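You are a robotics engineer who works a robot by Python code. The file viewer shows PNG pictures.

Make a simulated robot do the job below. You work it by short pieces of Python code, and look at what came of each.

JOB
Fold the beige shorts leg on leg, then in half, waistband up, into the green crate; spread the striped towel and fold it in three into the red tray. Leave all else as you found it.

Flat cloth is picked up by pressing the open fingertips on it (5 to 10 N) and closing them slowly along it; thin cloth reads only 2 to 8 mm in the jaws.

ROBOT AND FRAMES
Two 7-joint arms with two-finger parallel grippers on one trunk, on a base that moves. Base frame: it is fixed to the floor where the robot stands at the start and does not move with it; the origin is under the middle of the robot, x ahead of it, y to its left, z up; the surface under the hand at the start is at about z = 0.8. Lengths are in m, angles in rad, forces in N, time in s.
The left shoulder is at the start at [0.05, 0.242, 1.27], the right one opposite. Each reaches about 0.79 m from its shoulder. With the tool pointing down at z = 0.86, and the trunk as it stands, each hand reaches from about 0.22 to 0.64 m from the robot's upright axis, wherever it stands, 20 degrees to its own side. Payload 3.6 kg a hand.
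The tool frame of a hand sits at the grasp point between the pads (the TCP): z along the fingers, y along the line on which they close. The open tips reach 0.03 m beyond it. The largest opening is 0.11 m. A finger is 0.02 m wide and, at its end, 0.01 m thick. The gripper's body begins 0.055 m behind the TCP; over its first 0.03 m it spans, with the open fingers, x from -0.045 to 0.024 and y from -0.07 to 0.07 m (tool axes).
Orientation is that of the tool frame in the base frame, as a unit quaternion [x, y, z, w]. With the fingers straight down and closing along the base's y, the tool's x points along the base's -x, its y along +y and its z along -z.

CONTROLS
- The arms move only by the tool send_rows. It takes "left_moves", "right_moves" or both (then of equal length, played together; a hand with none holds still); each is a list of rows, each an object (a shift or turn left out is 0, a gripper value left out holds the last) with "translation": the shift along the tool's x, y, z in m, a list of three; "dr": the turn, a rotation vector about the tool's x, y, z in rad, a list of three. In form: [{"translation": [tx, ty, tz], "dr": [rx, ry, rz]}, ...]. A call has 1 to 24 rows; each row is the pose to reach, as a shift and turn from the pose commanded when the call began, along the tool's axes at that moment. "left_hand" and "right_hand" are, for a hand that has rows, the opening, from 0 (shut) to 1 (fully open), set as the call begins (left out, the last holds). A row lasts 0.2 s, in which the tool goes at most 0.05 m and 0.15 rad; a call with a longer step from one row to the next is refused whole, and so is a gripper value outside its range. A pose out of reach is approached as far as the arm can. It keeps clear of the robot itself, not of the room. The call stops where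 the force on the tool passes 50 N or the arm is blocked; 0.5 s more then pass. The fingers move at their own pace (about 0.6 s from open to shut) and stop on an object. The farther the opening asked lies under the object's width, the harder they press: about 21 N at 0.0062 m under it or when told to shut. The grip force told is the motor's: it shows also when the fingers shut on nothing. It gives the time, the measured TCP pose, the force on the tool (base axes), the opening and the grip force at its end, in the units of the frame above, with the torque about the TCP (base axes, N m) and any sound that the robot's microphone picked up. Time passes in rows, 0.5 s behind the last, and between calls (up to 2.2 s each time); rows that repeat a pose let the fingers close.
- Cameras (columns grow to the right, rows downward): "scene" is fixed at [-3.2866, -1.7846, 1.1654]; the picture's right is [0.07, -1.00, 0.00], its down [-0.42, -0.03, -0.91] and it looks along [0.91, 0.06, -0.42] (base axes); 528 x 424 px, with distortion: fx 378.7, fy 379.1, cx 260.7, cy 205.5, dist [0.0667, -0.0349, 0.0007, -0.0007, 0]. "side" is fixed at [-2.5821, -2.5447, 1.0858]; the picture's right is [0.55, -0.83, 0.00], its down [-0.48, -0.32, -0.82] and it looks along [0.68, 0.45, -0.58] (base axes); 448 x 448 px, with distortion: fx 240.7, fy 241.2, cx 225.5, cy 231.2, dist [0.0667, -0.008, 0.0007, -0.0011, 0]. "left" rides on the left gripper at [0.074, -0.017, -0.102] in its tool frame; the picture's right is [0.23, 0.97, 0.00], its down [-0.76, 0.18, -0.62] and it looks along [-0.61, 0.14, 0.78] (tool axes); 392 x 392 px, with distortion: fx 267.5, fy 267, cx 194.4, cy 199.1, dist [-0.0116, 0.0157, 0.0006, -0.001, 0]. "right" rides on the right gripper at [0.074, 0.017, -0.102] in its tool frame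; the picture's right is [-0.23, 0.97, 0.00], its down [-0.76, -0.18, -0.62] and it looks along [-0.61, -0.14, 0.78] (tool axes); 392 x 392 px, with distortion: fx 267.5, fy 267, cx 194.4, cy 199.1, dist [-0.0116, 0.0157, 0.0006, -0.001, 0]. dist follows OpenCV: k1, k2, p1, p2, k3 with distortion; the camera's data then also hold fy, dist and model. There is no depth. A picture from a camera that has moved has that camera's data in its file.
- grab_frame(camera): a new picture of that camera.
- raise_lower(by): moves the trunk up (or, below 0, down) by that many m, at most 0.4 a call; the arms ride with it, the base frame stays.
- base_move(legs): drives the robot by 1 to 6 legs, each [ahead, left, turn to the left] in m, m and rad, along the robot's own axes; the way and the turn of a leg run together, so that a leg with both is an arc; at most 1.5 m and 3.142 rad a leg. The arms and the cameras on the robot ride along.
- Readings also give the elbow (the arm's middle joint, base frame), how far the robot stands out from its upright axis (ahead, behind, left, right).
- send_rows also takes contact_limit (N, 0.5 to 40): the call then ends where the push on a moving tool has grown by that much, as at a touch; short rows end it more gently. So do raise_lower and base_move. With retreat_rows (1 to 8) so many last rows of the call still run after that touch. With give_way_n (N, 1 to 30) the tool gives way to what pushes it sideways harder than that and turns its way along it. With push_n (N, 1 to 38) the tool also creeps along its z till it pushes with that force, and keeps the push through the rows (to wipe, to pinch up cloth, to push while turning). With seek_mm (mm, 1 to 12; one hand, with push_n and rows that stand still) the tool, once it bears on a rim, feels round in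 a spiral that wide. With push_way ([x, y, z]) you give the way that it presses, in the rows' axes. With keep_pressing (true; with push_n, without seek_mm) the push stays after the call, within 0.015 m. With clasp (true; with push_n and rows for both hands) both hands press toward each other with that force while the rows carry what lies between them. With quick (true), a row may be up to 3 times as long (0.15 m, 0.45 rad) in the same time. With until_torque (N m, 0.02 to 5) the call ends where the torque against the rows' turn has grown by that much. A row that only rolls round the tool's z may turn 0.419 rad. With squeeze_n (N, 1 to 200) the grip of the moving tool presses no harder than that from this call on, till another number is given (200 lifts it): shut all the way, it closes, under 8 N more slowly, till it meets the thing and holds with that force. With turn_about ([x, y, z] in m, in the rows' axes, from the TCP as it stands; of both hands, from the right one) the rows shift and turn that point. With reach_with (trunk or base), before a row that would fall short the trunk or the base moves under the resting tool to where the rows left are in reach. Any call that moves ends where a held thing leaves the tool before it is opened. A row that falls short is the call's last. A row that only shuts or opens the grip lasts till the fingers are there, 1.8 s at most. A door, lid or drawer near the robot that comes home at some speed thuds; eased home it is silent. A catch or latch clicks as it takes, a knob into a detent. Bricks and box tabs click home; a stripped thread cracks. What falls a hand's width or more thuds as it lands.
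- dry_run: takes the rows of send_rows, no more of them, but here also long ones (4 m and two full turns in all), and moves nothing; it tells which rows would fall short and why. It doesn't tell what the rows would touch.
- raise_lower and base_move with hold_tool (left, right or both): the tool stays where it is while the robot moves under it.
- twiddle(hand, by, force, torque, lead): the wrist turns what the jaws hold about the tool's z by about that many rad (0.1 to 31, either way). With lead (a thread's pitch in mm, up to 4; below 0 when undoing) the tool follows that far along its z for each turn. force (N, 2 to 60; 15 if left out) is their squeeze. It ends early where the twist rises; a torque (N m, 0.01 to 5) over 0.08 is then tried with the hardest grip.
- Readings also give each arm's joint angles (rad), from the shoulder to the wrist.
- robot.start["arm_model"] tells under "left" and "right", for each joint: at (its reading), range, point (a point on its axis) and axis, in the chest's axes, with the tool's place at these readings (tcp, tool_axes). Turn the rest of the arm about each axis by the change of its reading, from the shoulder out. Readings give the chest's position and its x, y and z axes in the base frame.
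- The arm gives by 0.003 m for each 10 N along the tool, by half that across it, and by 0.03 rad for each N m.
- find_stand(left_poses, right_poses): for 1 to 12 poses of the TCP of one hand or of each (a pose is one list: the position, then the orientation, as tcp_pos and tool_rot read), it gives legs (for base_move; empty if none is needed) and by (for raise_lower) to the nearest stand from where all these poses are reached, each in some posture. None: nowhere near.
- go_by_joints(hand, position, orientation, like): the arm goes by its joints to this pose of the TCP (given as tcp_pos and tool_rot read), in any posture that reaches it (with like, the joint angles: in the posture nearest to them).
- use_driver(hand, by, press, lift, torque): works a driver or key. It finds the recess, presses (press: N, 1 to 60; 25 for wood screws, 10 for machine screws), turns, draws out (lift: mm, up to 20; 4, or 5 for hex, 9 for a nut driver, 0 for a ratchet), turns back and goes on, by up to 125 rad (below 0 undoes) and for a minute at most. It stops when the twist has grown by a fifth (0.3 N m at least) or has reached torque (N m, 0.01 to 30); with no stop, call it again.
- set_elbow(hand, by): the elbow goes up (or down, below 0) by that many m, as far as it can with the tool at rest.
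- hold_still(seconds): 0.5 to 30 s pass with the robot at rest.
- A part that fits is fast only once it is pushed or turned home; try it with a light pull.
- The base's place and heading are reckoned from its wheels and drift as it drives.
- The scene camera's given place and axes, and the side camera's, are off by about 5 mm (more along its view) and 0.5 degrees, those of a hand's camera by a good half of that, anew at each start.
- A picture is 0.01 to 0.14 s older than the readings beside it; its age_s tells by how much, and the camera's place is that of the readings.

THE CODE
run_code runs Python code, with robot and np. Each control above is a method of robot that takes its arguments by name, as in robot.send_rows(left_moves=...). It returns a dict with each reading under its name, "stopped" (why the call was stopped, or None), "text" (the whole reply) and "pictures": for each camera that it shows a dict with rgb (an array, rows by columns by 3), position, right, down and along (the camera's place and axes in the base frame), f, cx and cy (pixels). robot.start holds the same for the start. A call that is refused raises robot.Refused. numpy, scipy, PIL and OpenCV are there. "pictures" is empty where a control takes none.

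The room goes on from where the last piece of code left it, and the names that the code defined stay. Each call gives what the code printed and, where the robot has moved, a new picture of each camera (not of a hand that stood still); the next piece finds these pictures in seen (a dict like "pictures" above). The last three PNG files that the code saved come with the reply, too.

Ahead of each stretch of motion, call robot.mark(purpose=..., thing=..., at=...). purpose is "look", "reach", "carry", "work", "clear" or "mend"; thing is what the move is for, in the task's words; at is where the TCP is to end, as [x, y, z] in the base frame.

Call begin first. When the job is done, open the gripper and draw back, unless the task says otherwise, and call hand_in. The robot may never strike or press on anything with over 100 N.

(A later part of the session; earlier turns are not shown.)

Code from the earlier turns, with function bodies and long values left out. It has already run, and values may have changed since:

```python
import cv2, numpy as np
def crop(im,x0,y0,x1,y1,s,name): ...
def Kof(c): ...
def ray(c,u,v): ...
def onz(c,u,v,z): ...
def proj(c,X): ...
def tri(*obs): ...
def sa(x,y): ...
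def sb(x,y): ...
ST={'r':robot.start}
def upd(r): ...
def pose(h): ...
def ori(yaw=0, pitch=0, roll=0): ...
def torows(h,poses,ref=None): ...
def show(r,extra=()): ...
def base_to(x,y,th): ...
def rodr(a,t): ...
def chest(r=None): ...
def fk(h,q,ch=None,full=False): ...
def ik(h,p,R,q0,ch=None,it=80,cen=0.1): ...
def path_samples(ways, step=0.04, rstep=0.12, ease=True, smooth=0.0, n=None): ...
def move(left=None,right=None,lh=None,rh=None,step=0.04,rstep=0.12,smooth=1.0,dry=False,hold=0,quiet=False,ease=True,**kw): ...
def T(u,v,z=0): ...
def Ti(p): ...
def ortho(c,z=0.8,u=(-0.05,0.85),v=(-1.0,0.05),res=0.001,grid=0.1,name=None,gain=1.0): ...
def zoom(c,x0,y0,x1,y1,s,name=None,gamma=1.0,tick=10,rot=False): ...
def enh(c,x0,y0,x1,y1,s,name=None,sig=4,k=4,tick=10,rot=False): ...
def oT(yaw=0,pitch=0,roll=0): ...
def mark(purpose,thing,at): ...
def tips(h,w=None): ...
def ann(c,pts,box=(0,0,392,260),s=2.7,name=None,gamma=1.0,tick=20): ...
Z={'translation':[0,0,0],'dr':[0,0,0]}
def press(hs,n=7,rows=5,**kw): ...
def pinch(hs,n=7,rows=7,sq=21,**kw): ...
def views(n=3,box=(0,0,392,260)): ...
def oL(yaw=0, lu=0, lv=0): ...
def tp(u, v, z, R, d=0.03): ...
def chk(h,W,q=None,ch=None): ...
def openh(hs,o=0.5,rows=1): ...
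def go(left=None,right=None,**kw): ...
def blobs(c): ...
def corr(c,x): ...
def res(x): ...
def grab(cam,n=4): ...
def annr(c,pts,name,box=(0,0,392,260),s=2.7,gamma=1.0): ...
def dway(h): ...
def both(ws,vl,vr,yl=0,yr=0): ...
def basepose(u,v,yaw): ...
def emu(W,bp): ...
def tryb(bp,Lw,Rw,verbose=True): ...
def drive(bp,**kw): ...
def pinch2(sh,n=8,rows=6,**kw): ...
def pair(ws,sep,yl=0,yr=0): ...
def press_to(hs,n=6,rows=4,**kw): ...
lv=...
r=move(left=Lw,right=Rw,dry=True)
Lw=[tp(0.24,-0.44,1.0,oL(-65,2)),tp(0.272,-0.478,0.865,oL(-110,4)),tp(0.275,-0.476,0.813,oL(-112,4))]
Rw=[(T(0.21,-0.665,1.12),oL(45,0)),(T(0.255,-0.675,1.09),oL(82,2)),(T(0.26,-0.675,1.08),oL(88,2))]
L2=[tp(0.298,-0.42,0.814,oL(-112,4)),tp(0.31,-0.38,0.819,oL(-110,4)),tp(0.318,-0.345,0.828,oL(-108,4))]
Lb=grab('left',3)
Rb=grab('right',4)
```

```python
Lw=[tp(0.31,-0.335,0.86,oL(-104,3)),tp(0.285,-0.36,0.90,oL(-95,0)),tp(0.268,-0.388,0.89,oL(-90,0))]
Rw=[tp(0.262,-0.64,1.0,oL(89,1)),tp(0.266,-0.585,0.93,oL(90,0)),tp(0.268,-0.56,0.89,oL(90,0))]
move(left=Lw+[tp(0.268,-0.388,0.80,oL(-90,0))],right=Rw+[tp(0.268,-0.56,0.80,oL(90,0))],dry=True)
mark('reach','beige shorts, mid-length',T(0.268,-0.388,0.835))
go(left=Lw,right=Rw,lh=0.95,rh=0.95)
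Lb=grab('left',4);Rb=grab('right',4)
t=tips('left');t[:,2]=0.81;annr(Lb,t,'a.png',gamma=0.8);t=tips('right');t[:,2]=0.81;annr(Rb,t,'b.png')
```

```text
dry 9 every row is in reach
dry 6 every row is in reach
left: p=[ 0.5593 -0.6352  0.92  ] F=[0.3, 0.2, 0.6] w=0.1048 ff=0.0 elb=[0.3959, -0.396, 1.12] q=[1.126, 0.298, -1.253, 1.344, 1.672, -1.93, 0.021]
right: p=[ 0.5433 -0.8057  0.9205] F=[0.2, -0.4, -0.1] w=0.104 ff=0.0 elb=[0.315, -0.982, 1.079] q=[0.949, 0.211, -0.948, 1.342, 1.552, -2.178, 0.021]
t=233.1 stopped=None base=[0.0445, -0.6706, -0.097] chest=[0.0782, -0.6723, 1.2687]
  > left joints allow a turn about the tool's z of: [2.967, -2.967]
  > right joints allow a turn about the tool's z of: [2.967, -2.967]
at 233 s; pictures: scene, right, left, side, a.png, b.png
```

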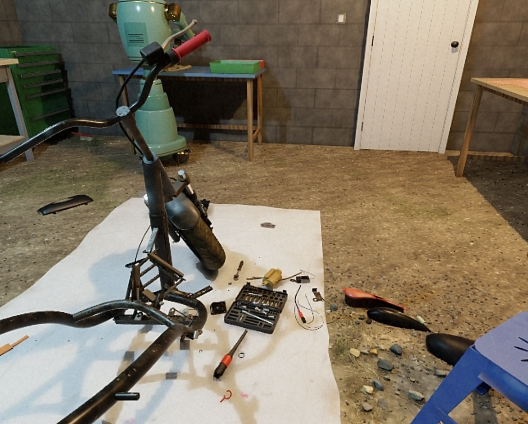

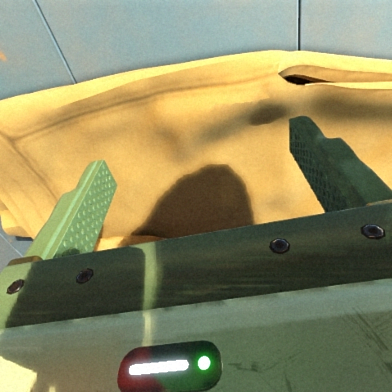

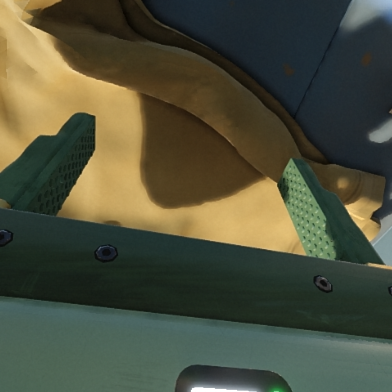

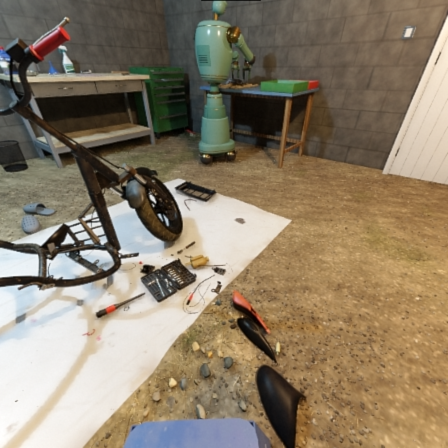

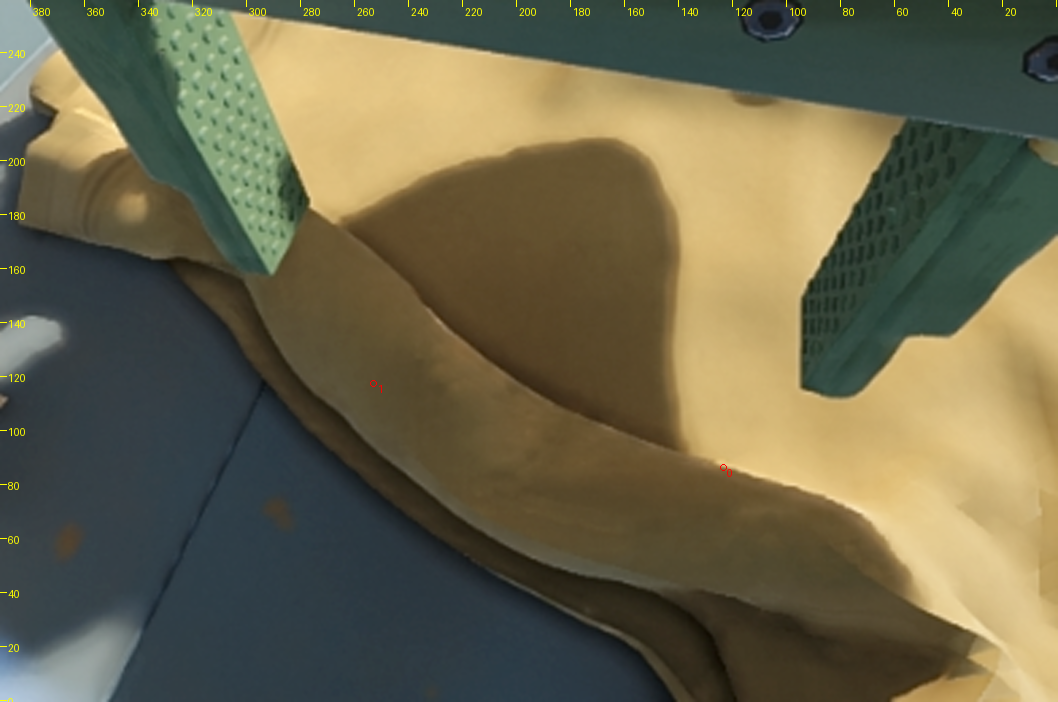

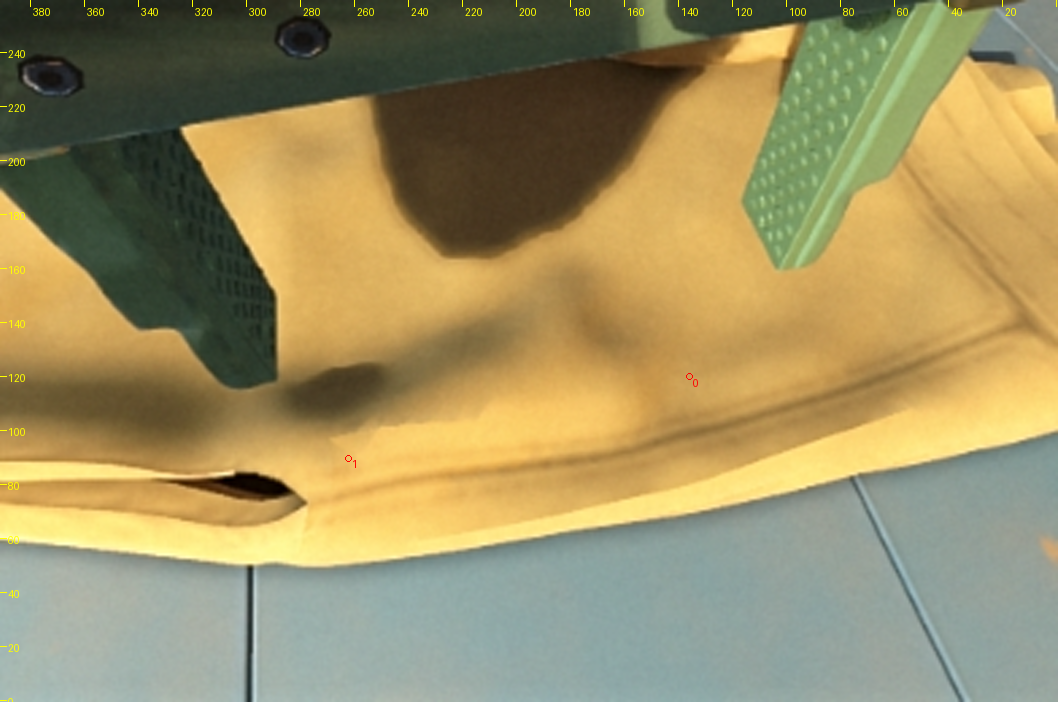

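```python
Lw=[tp(0.268,-0.422,0.85,oL(-90,0)),tp(0.268,-0.42,0.822,oL(-90,0)),tp(0.268,-0.39,0.811,oL(-90,0))]
Rw=[tp(0.268,-0.564,0.85,oL(90,0)),tp(0.268,-0.562,0.825,oL(90,0)),tp(0.268,-0.558,0.812,oL(90,0))]
go(left=Lw,right=Rw,step=0.018,smooth=0.5,quiet=True)
press_to(['left','right'],n=9)
Lb3=grab('left',1);annr(Lb3,[],'c.png',gamma=0.8)
r=upd(robot.send_rows(left_moves=[Z]*7,right_moves=[Z]*7,left_hand=0,right_hand=0,push_n=9,squeeze_n=21));show(r)
Lb=grab('left',2);Rb=grab('right',2);annr(Lb,[],'a.png',gamma=0.8);annr(Rb,[],'b.png')
```

```text
dry 8 every row is in reach
left: p=[ 0.5604 -0.6362  0.8326] F=[0.2, -0.2, 4.3] w=0.1045 ff=0.1 elb=[0.377, -0.421, 1.086] q=[1.004, 0.209, -1.265, 1.105, 1.45, -1.686, -0.209]
right: p=[ 0.5439 -0.8041  0.8358] F=[-0.4, -1.3, 7.4] w=0.104 ff=0.1 elb=[0.302, -0.959, 1.0579] q=[0.869, 0.145, -0.977, 1.107, 1.295, -1.864, -0.246]
t=236.5 stopped=None base=[0.0445, -0.6706, -0.099] chest=[0.0773, -0.6723, 1.2691]
  > left joints allow a turn about the tool's z of: [2.793, -3.665]
  > right joints allow a turn about the tool's z of: [3.491, -2.793]
left: p=[ 0.5603 -0.6368  0.832 ] F=[-0.5, 0.5, 7.7] w=0.1045 ff=0.2 elb=[0.377, -0.4219, 1.0861] q=[1.004, 0.208, -1.265, 1.098, 1.449, -1.684, -0.213]
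right: p=[ 0.5437 -0.804   0.8355] F=[-0.2, -1.4, 7.9] w=0.104 ff=0.0 elb=[0.302, -0.959, 1.0579] q=[0.869, 0.145, -0.979, 1.107, 1.293, -1.862, -0.246]
t=237.4 stopped=None base=[0.0445, -0.6705, -0.097] chest=[0.0769, -0.6722, 1.2691]
  > left joints allow a turn about the tool's z of: [2.793, -3.316]
  > right joints allow a turn about the tool's z of: [3.491, -2.793]
left: p=[ 0.5609 -0.6374  0.8318] F=[-0.9, 0.4, 9.0] w=0.0088 ff=21.6 elb=[0.377, -0.424, 1.0862] q=[1.004, 0.202, -1.265, 1.094, 1.443, -1.684, -0.215]
right: p=[ 0.5439 -0.8026  0.836 ] F=[-0.2, 0.6, 8.9] w=0.0099 ff=20.2 elb=[0.3018, -0.9582, 1.0582] q=[0.869, 0.143, -0.977, 1.107, 1.29, -1.859, -0.244]
t=241.4 stopped=None base=[0.0445, -0.6706, -0.097] chest=[0.0768, -0.6719, 1.2688]
  > left joints allow a turn about the tool's z of: [2.793, -3.316]
  > right joints allow a turn about the tool's z of: [3.491, -2.793]
at 242 s; pictures: scene, right, left, side, c.png, a.png, b.png
```

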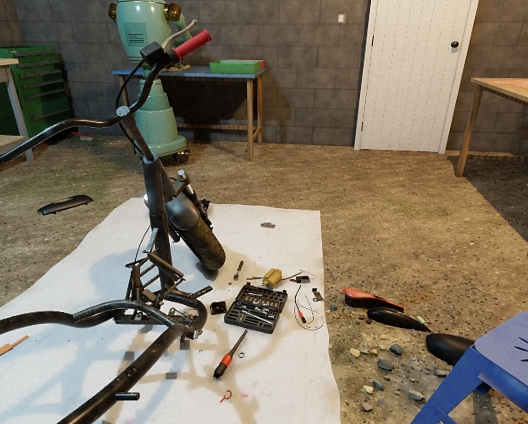

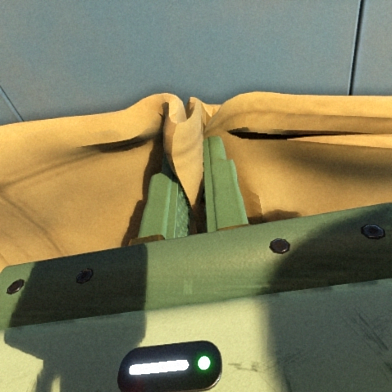

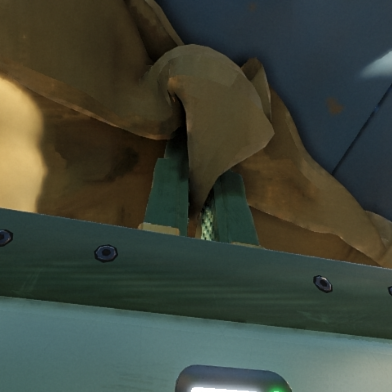

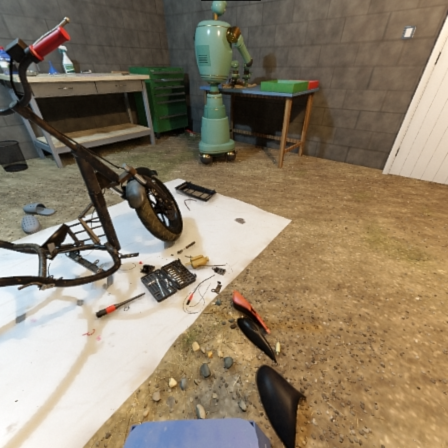

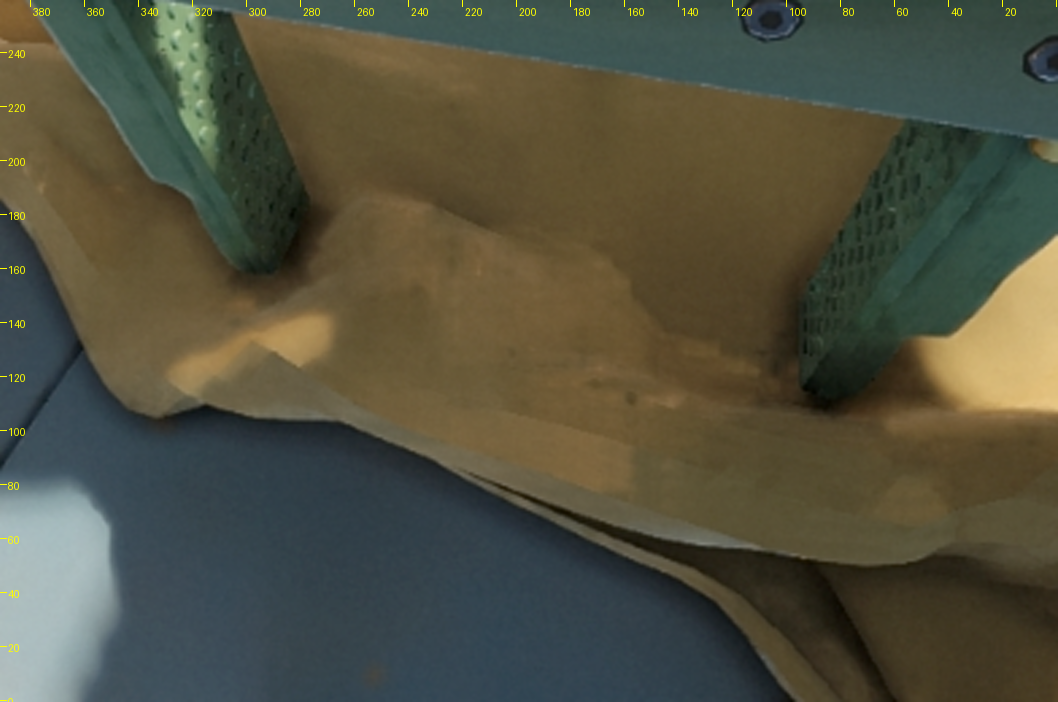

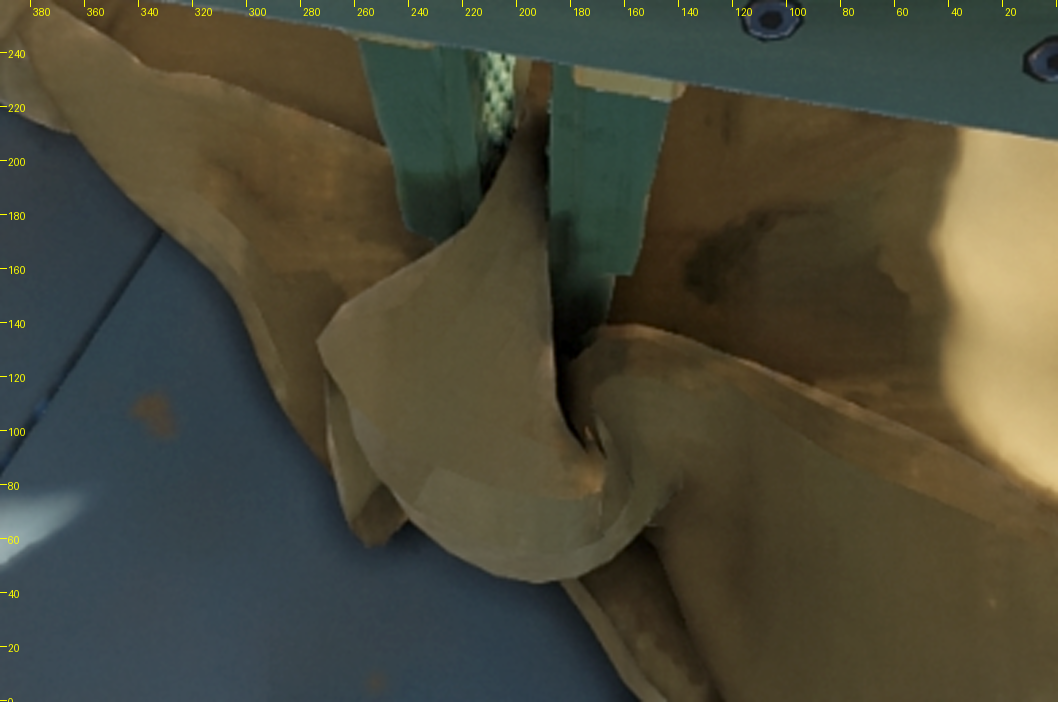

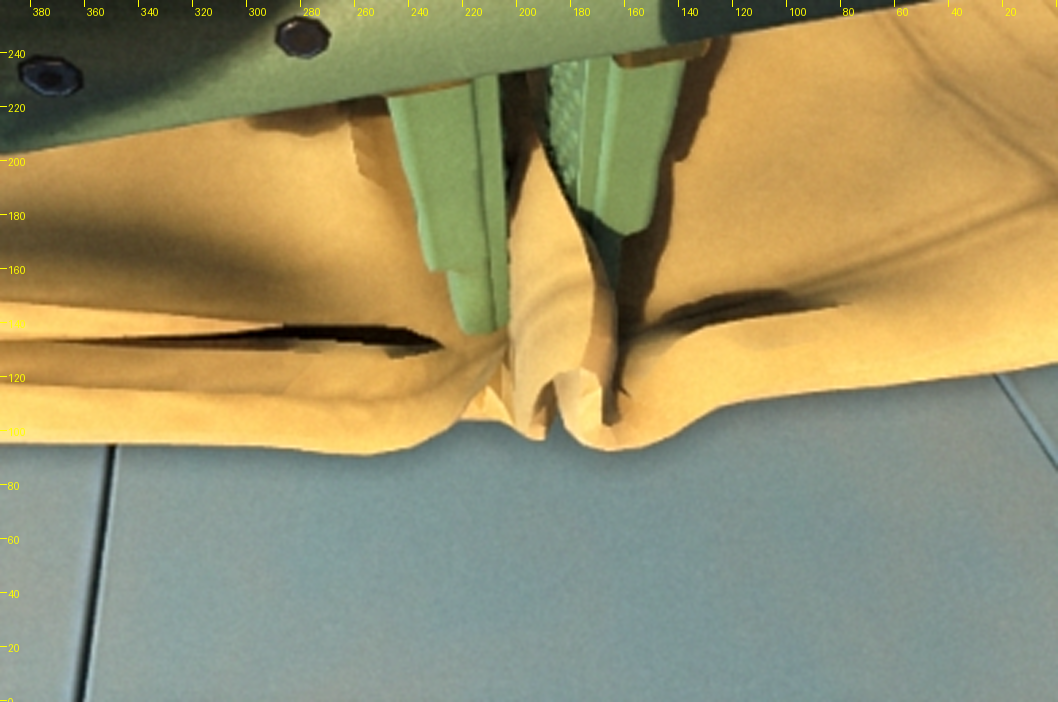

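```python
for h in ('left','right'): print(h,Ti(tips(h,0)[0]))
mark('work','beige shorts: fold in half',T(0.268,-0.39,0.9))
go(left=[tp(0.268,-0.392,0.875,oL(-90,0))],right=[tp(0.268,-0.556,0.875,oL(90,0))],step=0.02,lh=0,rh=0,squeeze_n=200)
Lb,Rb=views(3)
```

```text
left [ 0.2692 -0.3906  0.8018]
right [ 0.2686 -0.5566  0.806 ]
dry 5 every row is in reach
left: p=[ 0.5599 -0.6377  0.9016] F=[0.1, -1.1, -0.6] w=0.0086 ff=20.8 elb=[0.391, -0.4031, 1.1111] q=[1.094, 0.272, -1.246, 1.292, 1.623, -1.895, -0.03]
right: p=[ 0.5434 -0.803   0.9001] F=[0.2, 0.7, -0.7] w=0.0091 ff=18.4 elb=[0.311, -0.975, 1.0722] q=[0.922, 0.192, -0.948, 1.293, 1.482, -2.114, -0.04]
t=243.0 stopped=None base=[0.0445, -0.6706, -0.097] chest=[0.0782, -0.6723, 1.2688]
  > left joints allow a turn about the tool's z of: [2.967, -2.967]
  > right joints allow a turn about the tool's z of: [3.316, -2.967]
at 243 s; pictures: scene, right, left, side, a.png, b.png, c.png
```

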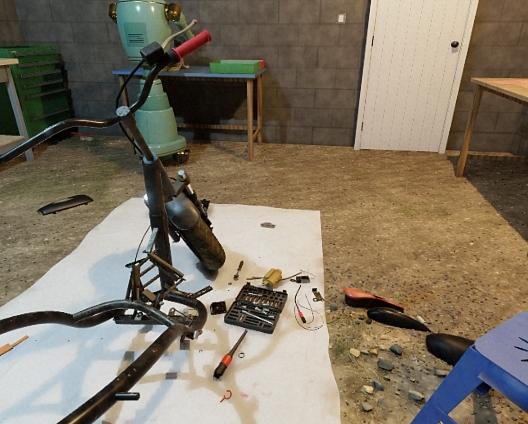

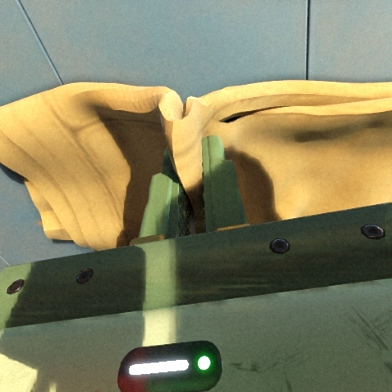

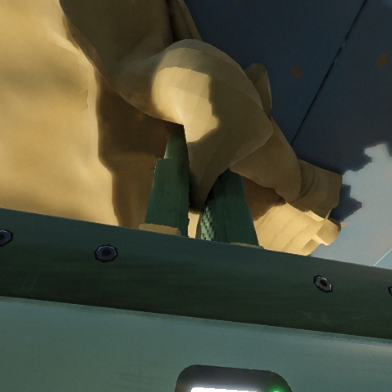

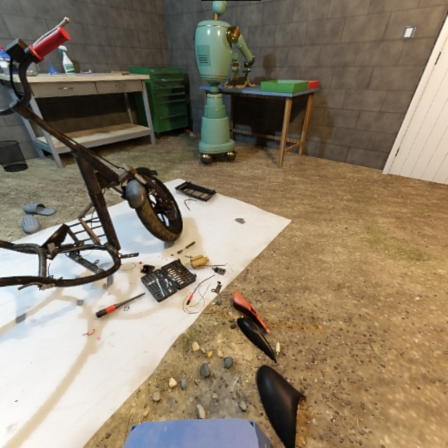

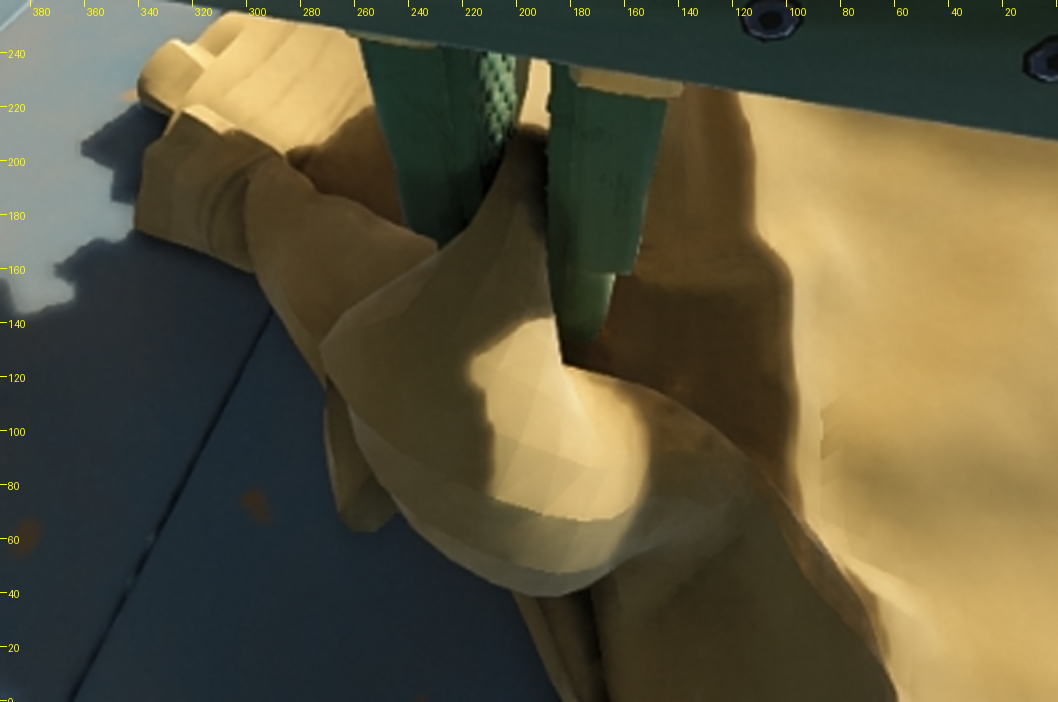

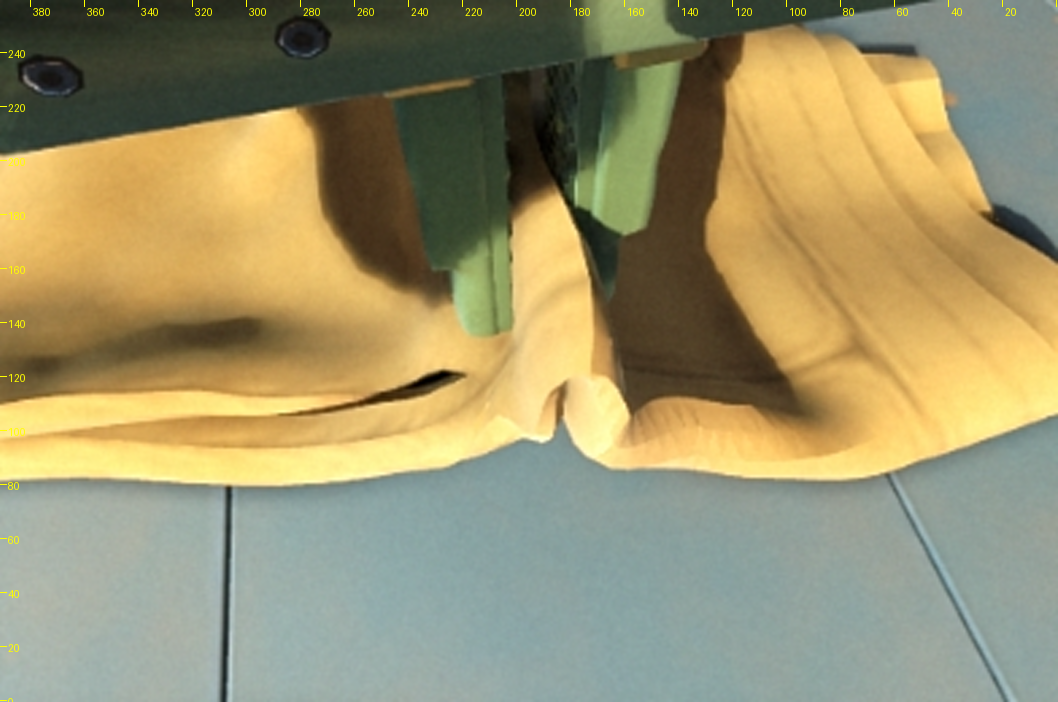

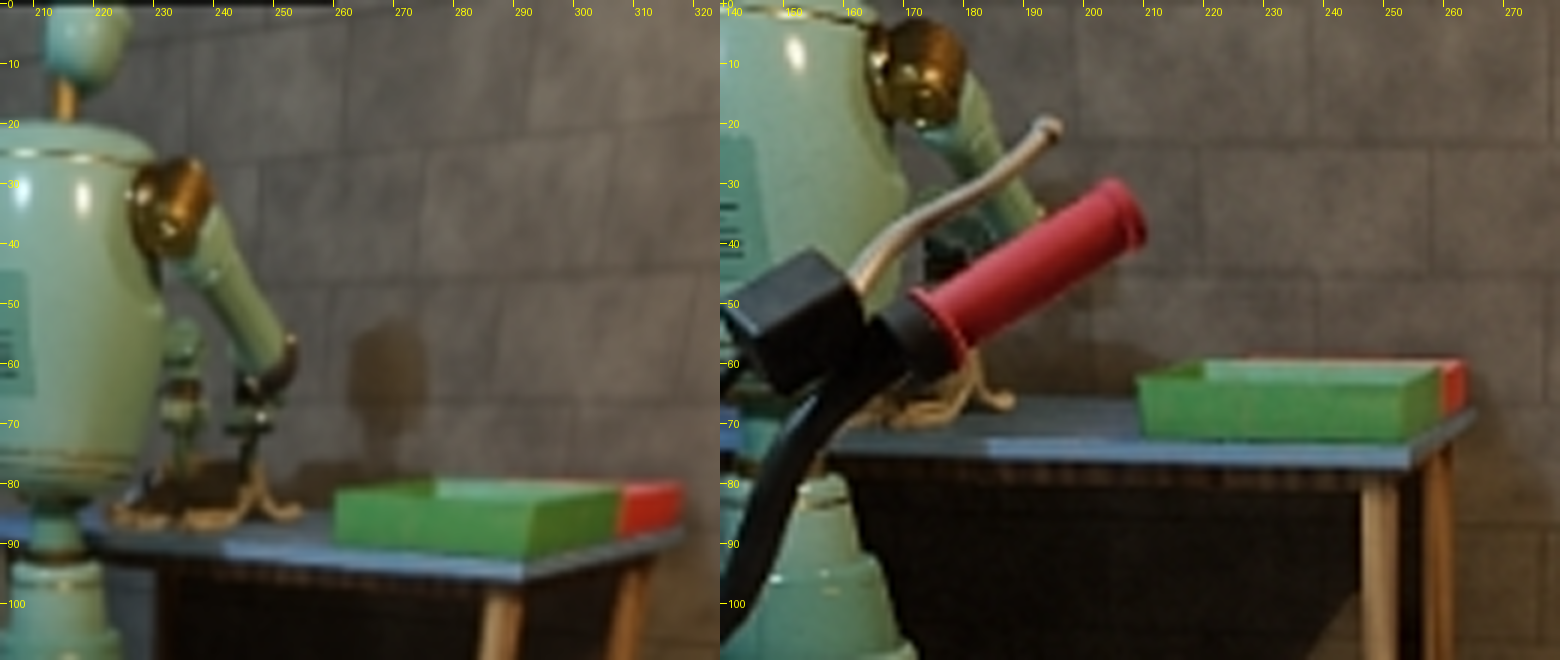

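```python
Lw,Rw=pair([(0.268,-0.48,1.0,0),(0.275,-0.51,1.125,0)],0.162,-90,90)
go(left=Lw,right=Rw,step=0.03)
Lb,Rb=views(3)
```

```text
dry 10 every row is in reach
left: p=[ 0.5637 -0.6758  1.1541] F=[-0.1, -0.1, -1.2] w=0.0086 ff=20.4 elb=[0.4348, -0.427, 1.2741] q=[1.651, 0.213, -1.304, 1.319, 2.351, -2.311, 0.377]
right: p=[ 0.5466 -0.8363  1.1553] F=[-0.1, 0.0, -1.6] w=0.0091 ff=18.5 elb=[0.3599, -1.0391, 1.255] q=[1.581, 0.396, -1.201, 1.466, 2.403, -2.445, 0.405]
t=245.7 stopped=None base=[0.0445, -0.6705, -0.097] chest=[0.0785, -0.6723, 1.2684]
  > left joints allow a turn about the tool's z of: [3.665, -3.316]
  > right joints allow a turn about the tool's z of: [3.491, -3.665]
at 250 s; pictures: scene, right, left, side, a.png, b.png, c.png
```

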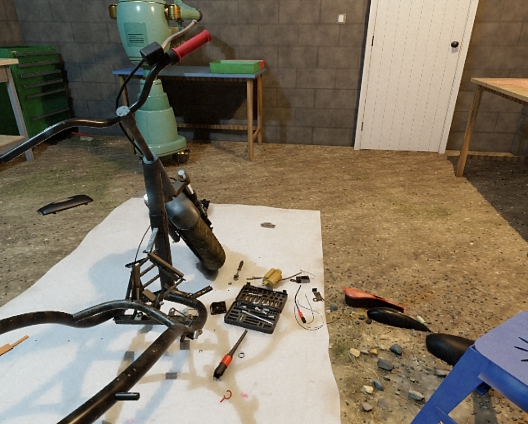

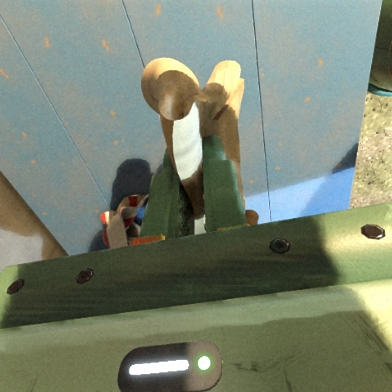

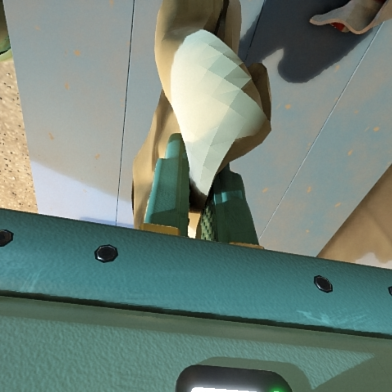

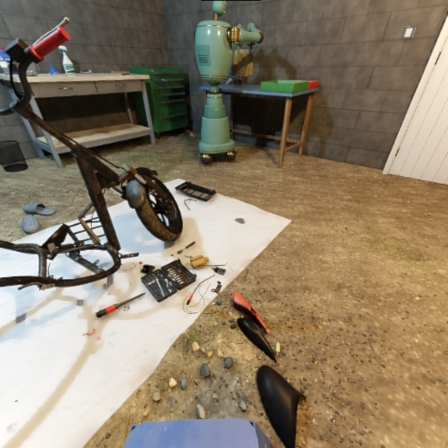

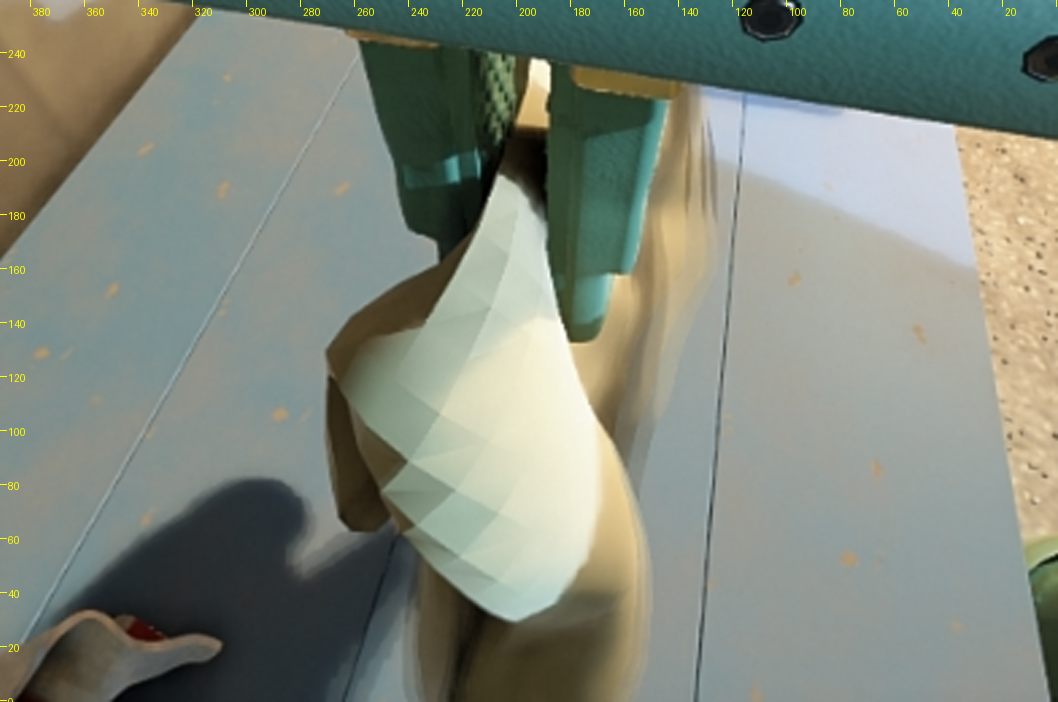

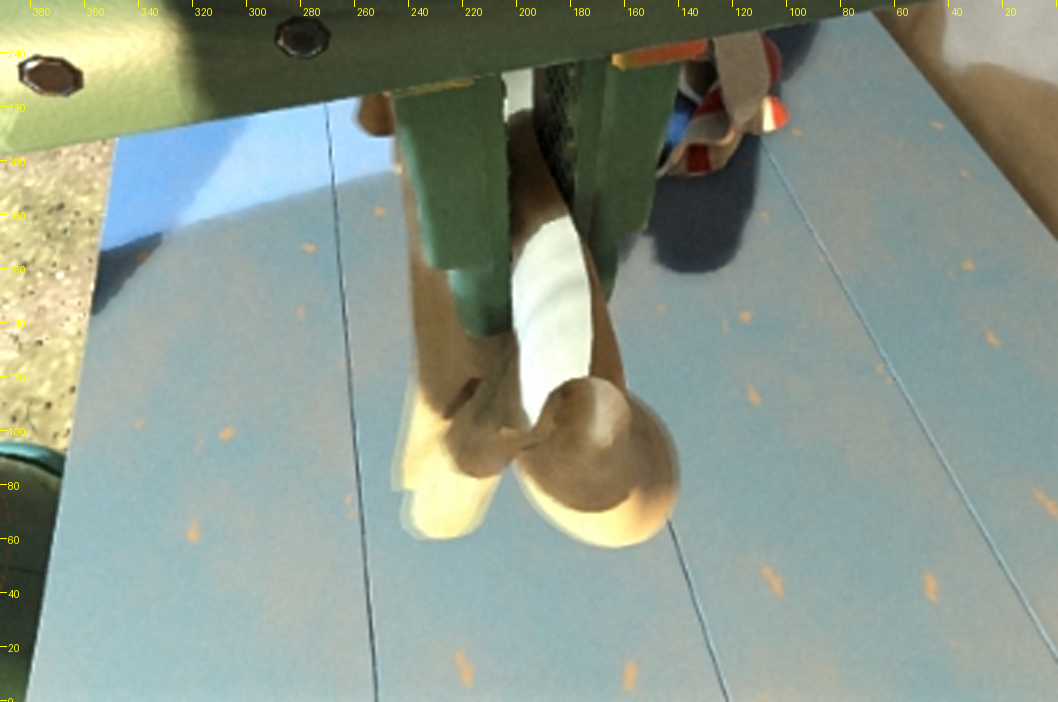

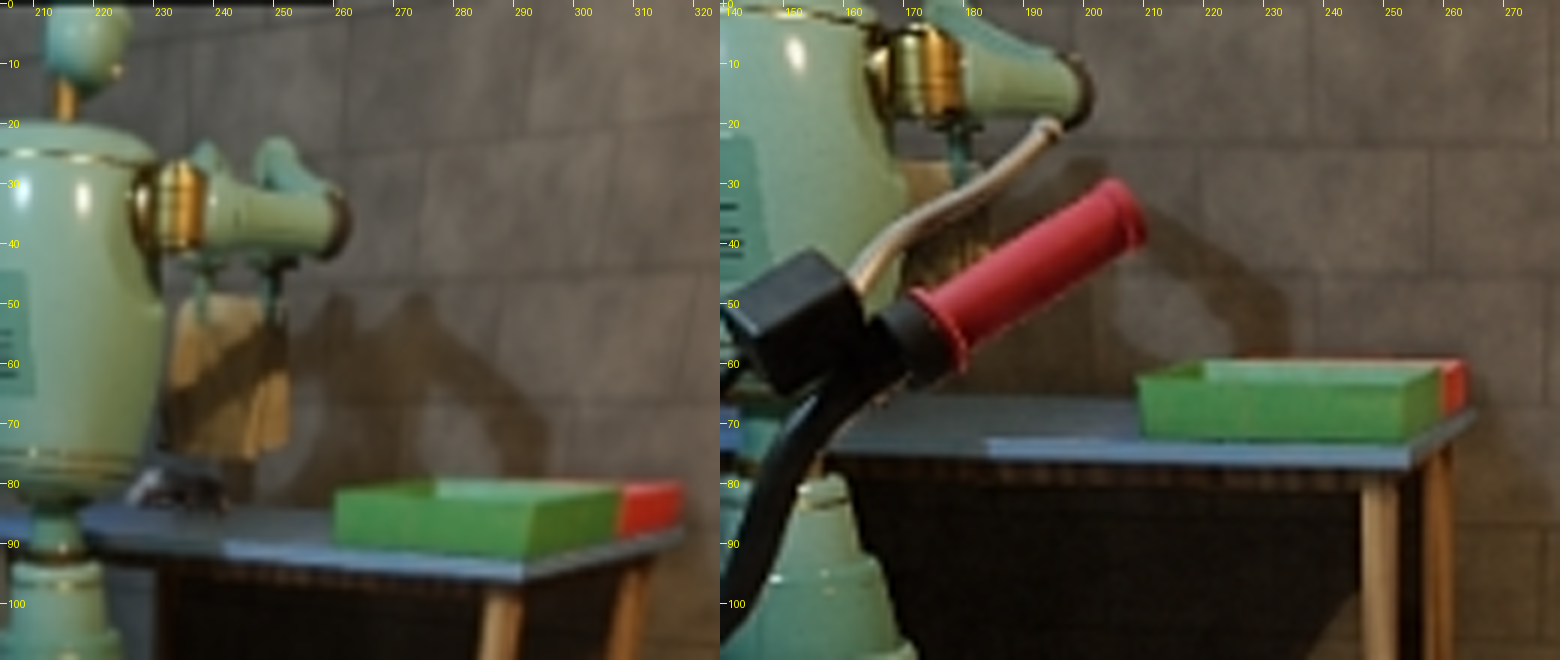

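```python
show(ST['r'])
sc=grab('scene',4); sd=grab('side',4)
from PIL import Image
Image.fromarray(sc['rgb'].astype(np.uint8)).resize((1056,848)).save('a.png')
Image.fromarray(sd['rgb'].astype(np.uint8)).resize((896,896)).save('b.png')
```

```text
left: p=[ 0.5637 -0.6758  1.1541] F=[-0.1, -0.1, -1.2] w=0.0086 ff=20.4 elb=[0.4348, -0.427, 1.2741] q=[1.651, 0.213, -1.304, 1.319, 2.351, -2.311, 0.377]
right: p=[ 0.5466 -0.8363  1.1553] F=[-0.1, 0.0, -1.6] w=0.0091 ff=18.5 elb=[0.3599, -1.0391, 1.255] q=[1.581, 0.396, -1.201, 1.466, 2.403, -2.445, 0.405]
t=245.7 stopped=None base=[0.0445, -0.6705, -0.097] chest=[0.0785, -0.6723, 1.2684]
  > left joints allow a turn about the tool's z of: [3.665, -3.316]
  > right joints allow a turn about the tool's z of: [3.491, -3.665]
at 250 s; pictures: a.png, b.png
```

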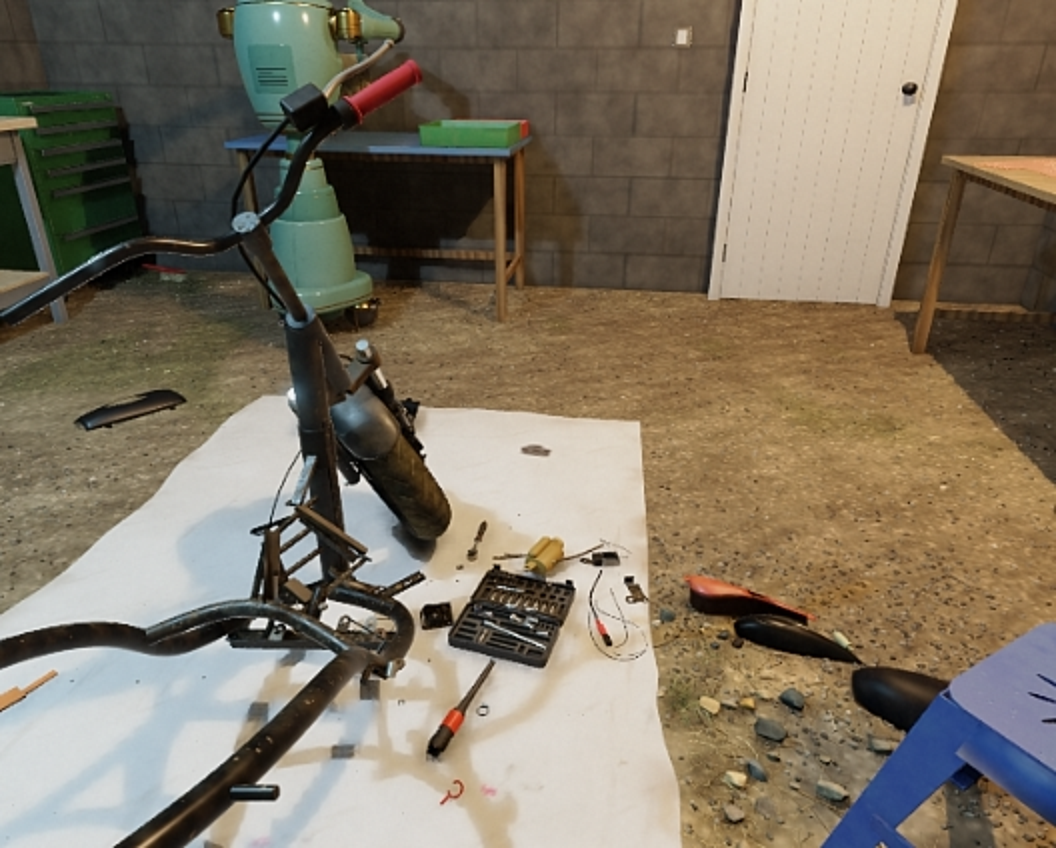

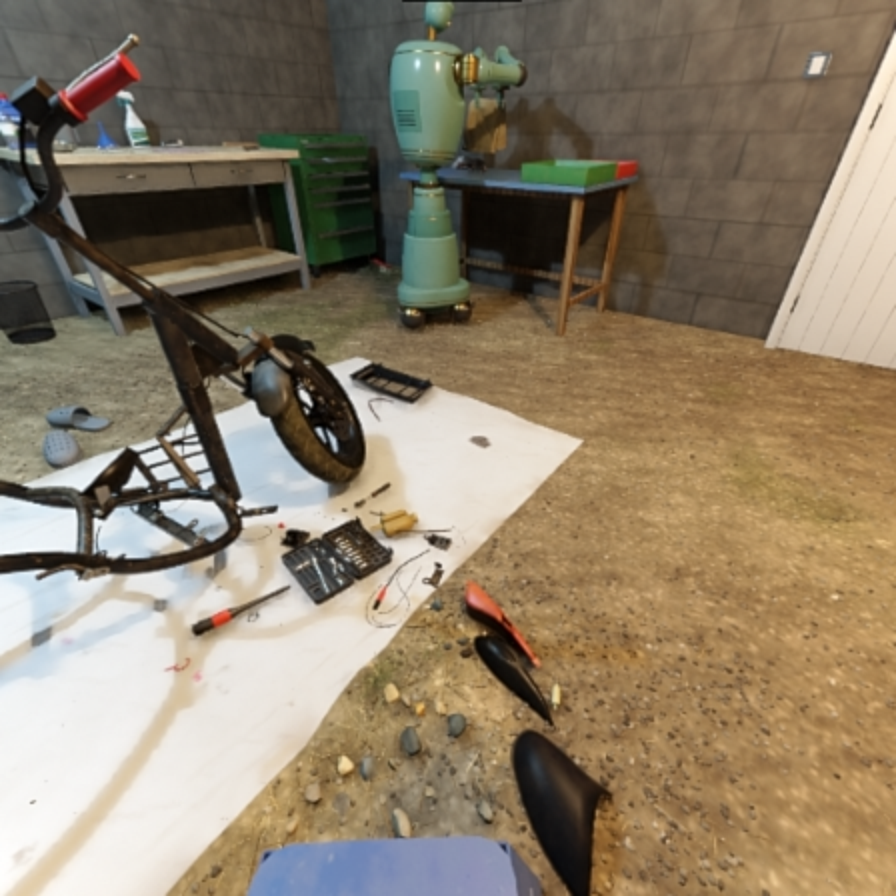

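```python
mark('carry','beige shorts',T(0.275,-1.03,1.155))
r=drive(basepose(-0.24,-1.06,0))
Lc,Rc=views(3,box=(0,0,392,392))
print([Ti(tips(h).mean(0)) for h in ('left','right')])
```

```text
left: p=[ 0.5067 -1.2528  1.1541] F=[0.3, -0.2, -1.0] w=0.0086 ff=20.7 elb=[0.376, -1.0041, 1.273] q=[1.651, 0.211, -1.304, 1.318, 2.349, -2.311, 0.375]
right: p=[ 0.4901 -1.4134  1.155 ] F=[0.2, -0.3, -1.6] w=0.0091 ff=18.6 elb=[0.3052, -1.6171, 1.2549] q=[1.58, 0.396, -1.201, 1.466, 2.402, -2.445, 0.405]
t=254.0 stopped=None base=[-0.0125, -1.2503, -0.097] chest=[0.0211, -1.2522, 1.2686]
base in table [-0.2407 -1.0574] 0.1423093872310146
[array([ 0.2761, -1.0084,  1.1241]), array([ 0.2757, -1.1698,  1.125 ])]
at 254 s; pictures: scene, right, left, side, a.png, b.png, c.png
```

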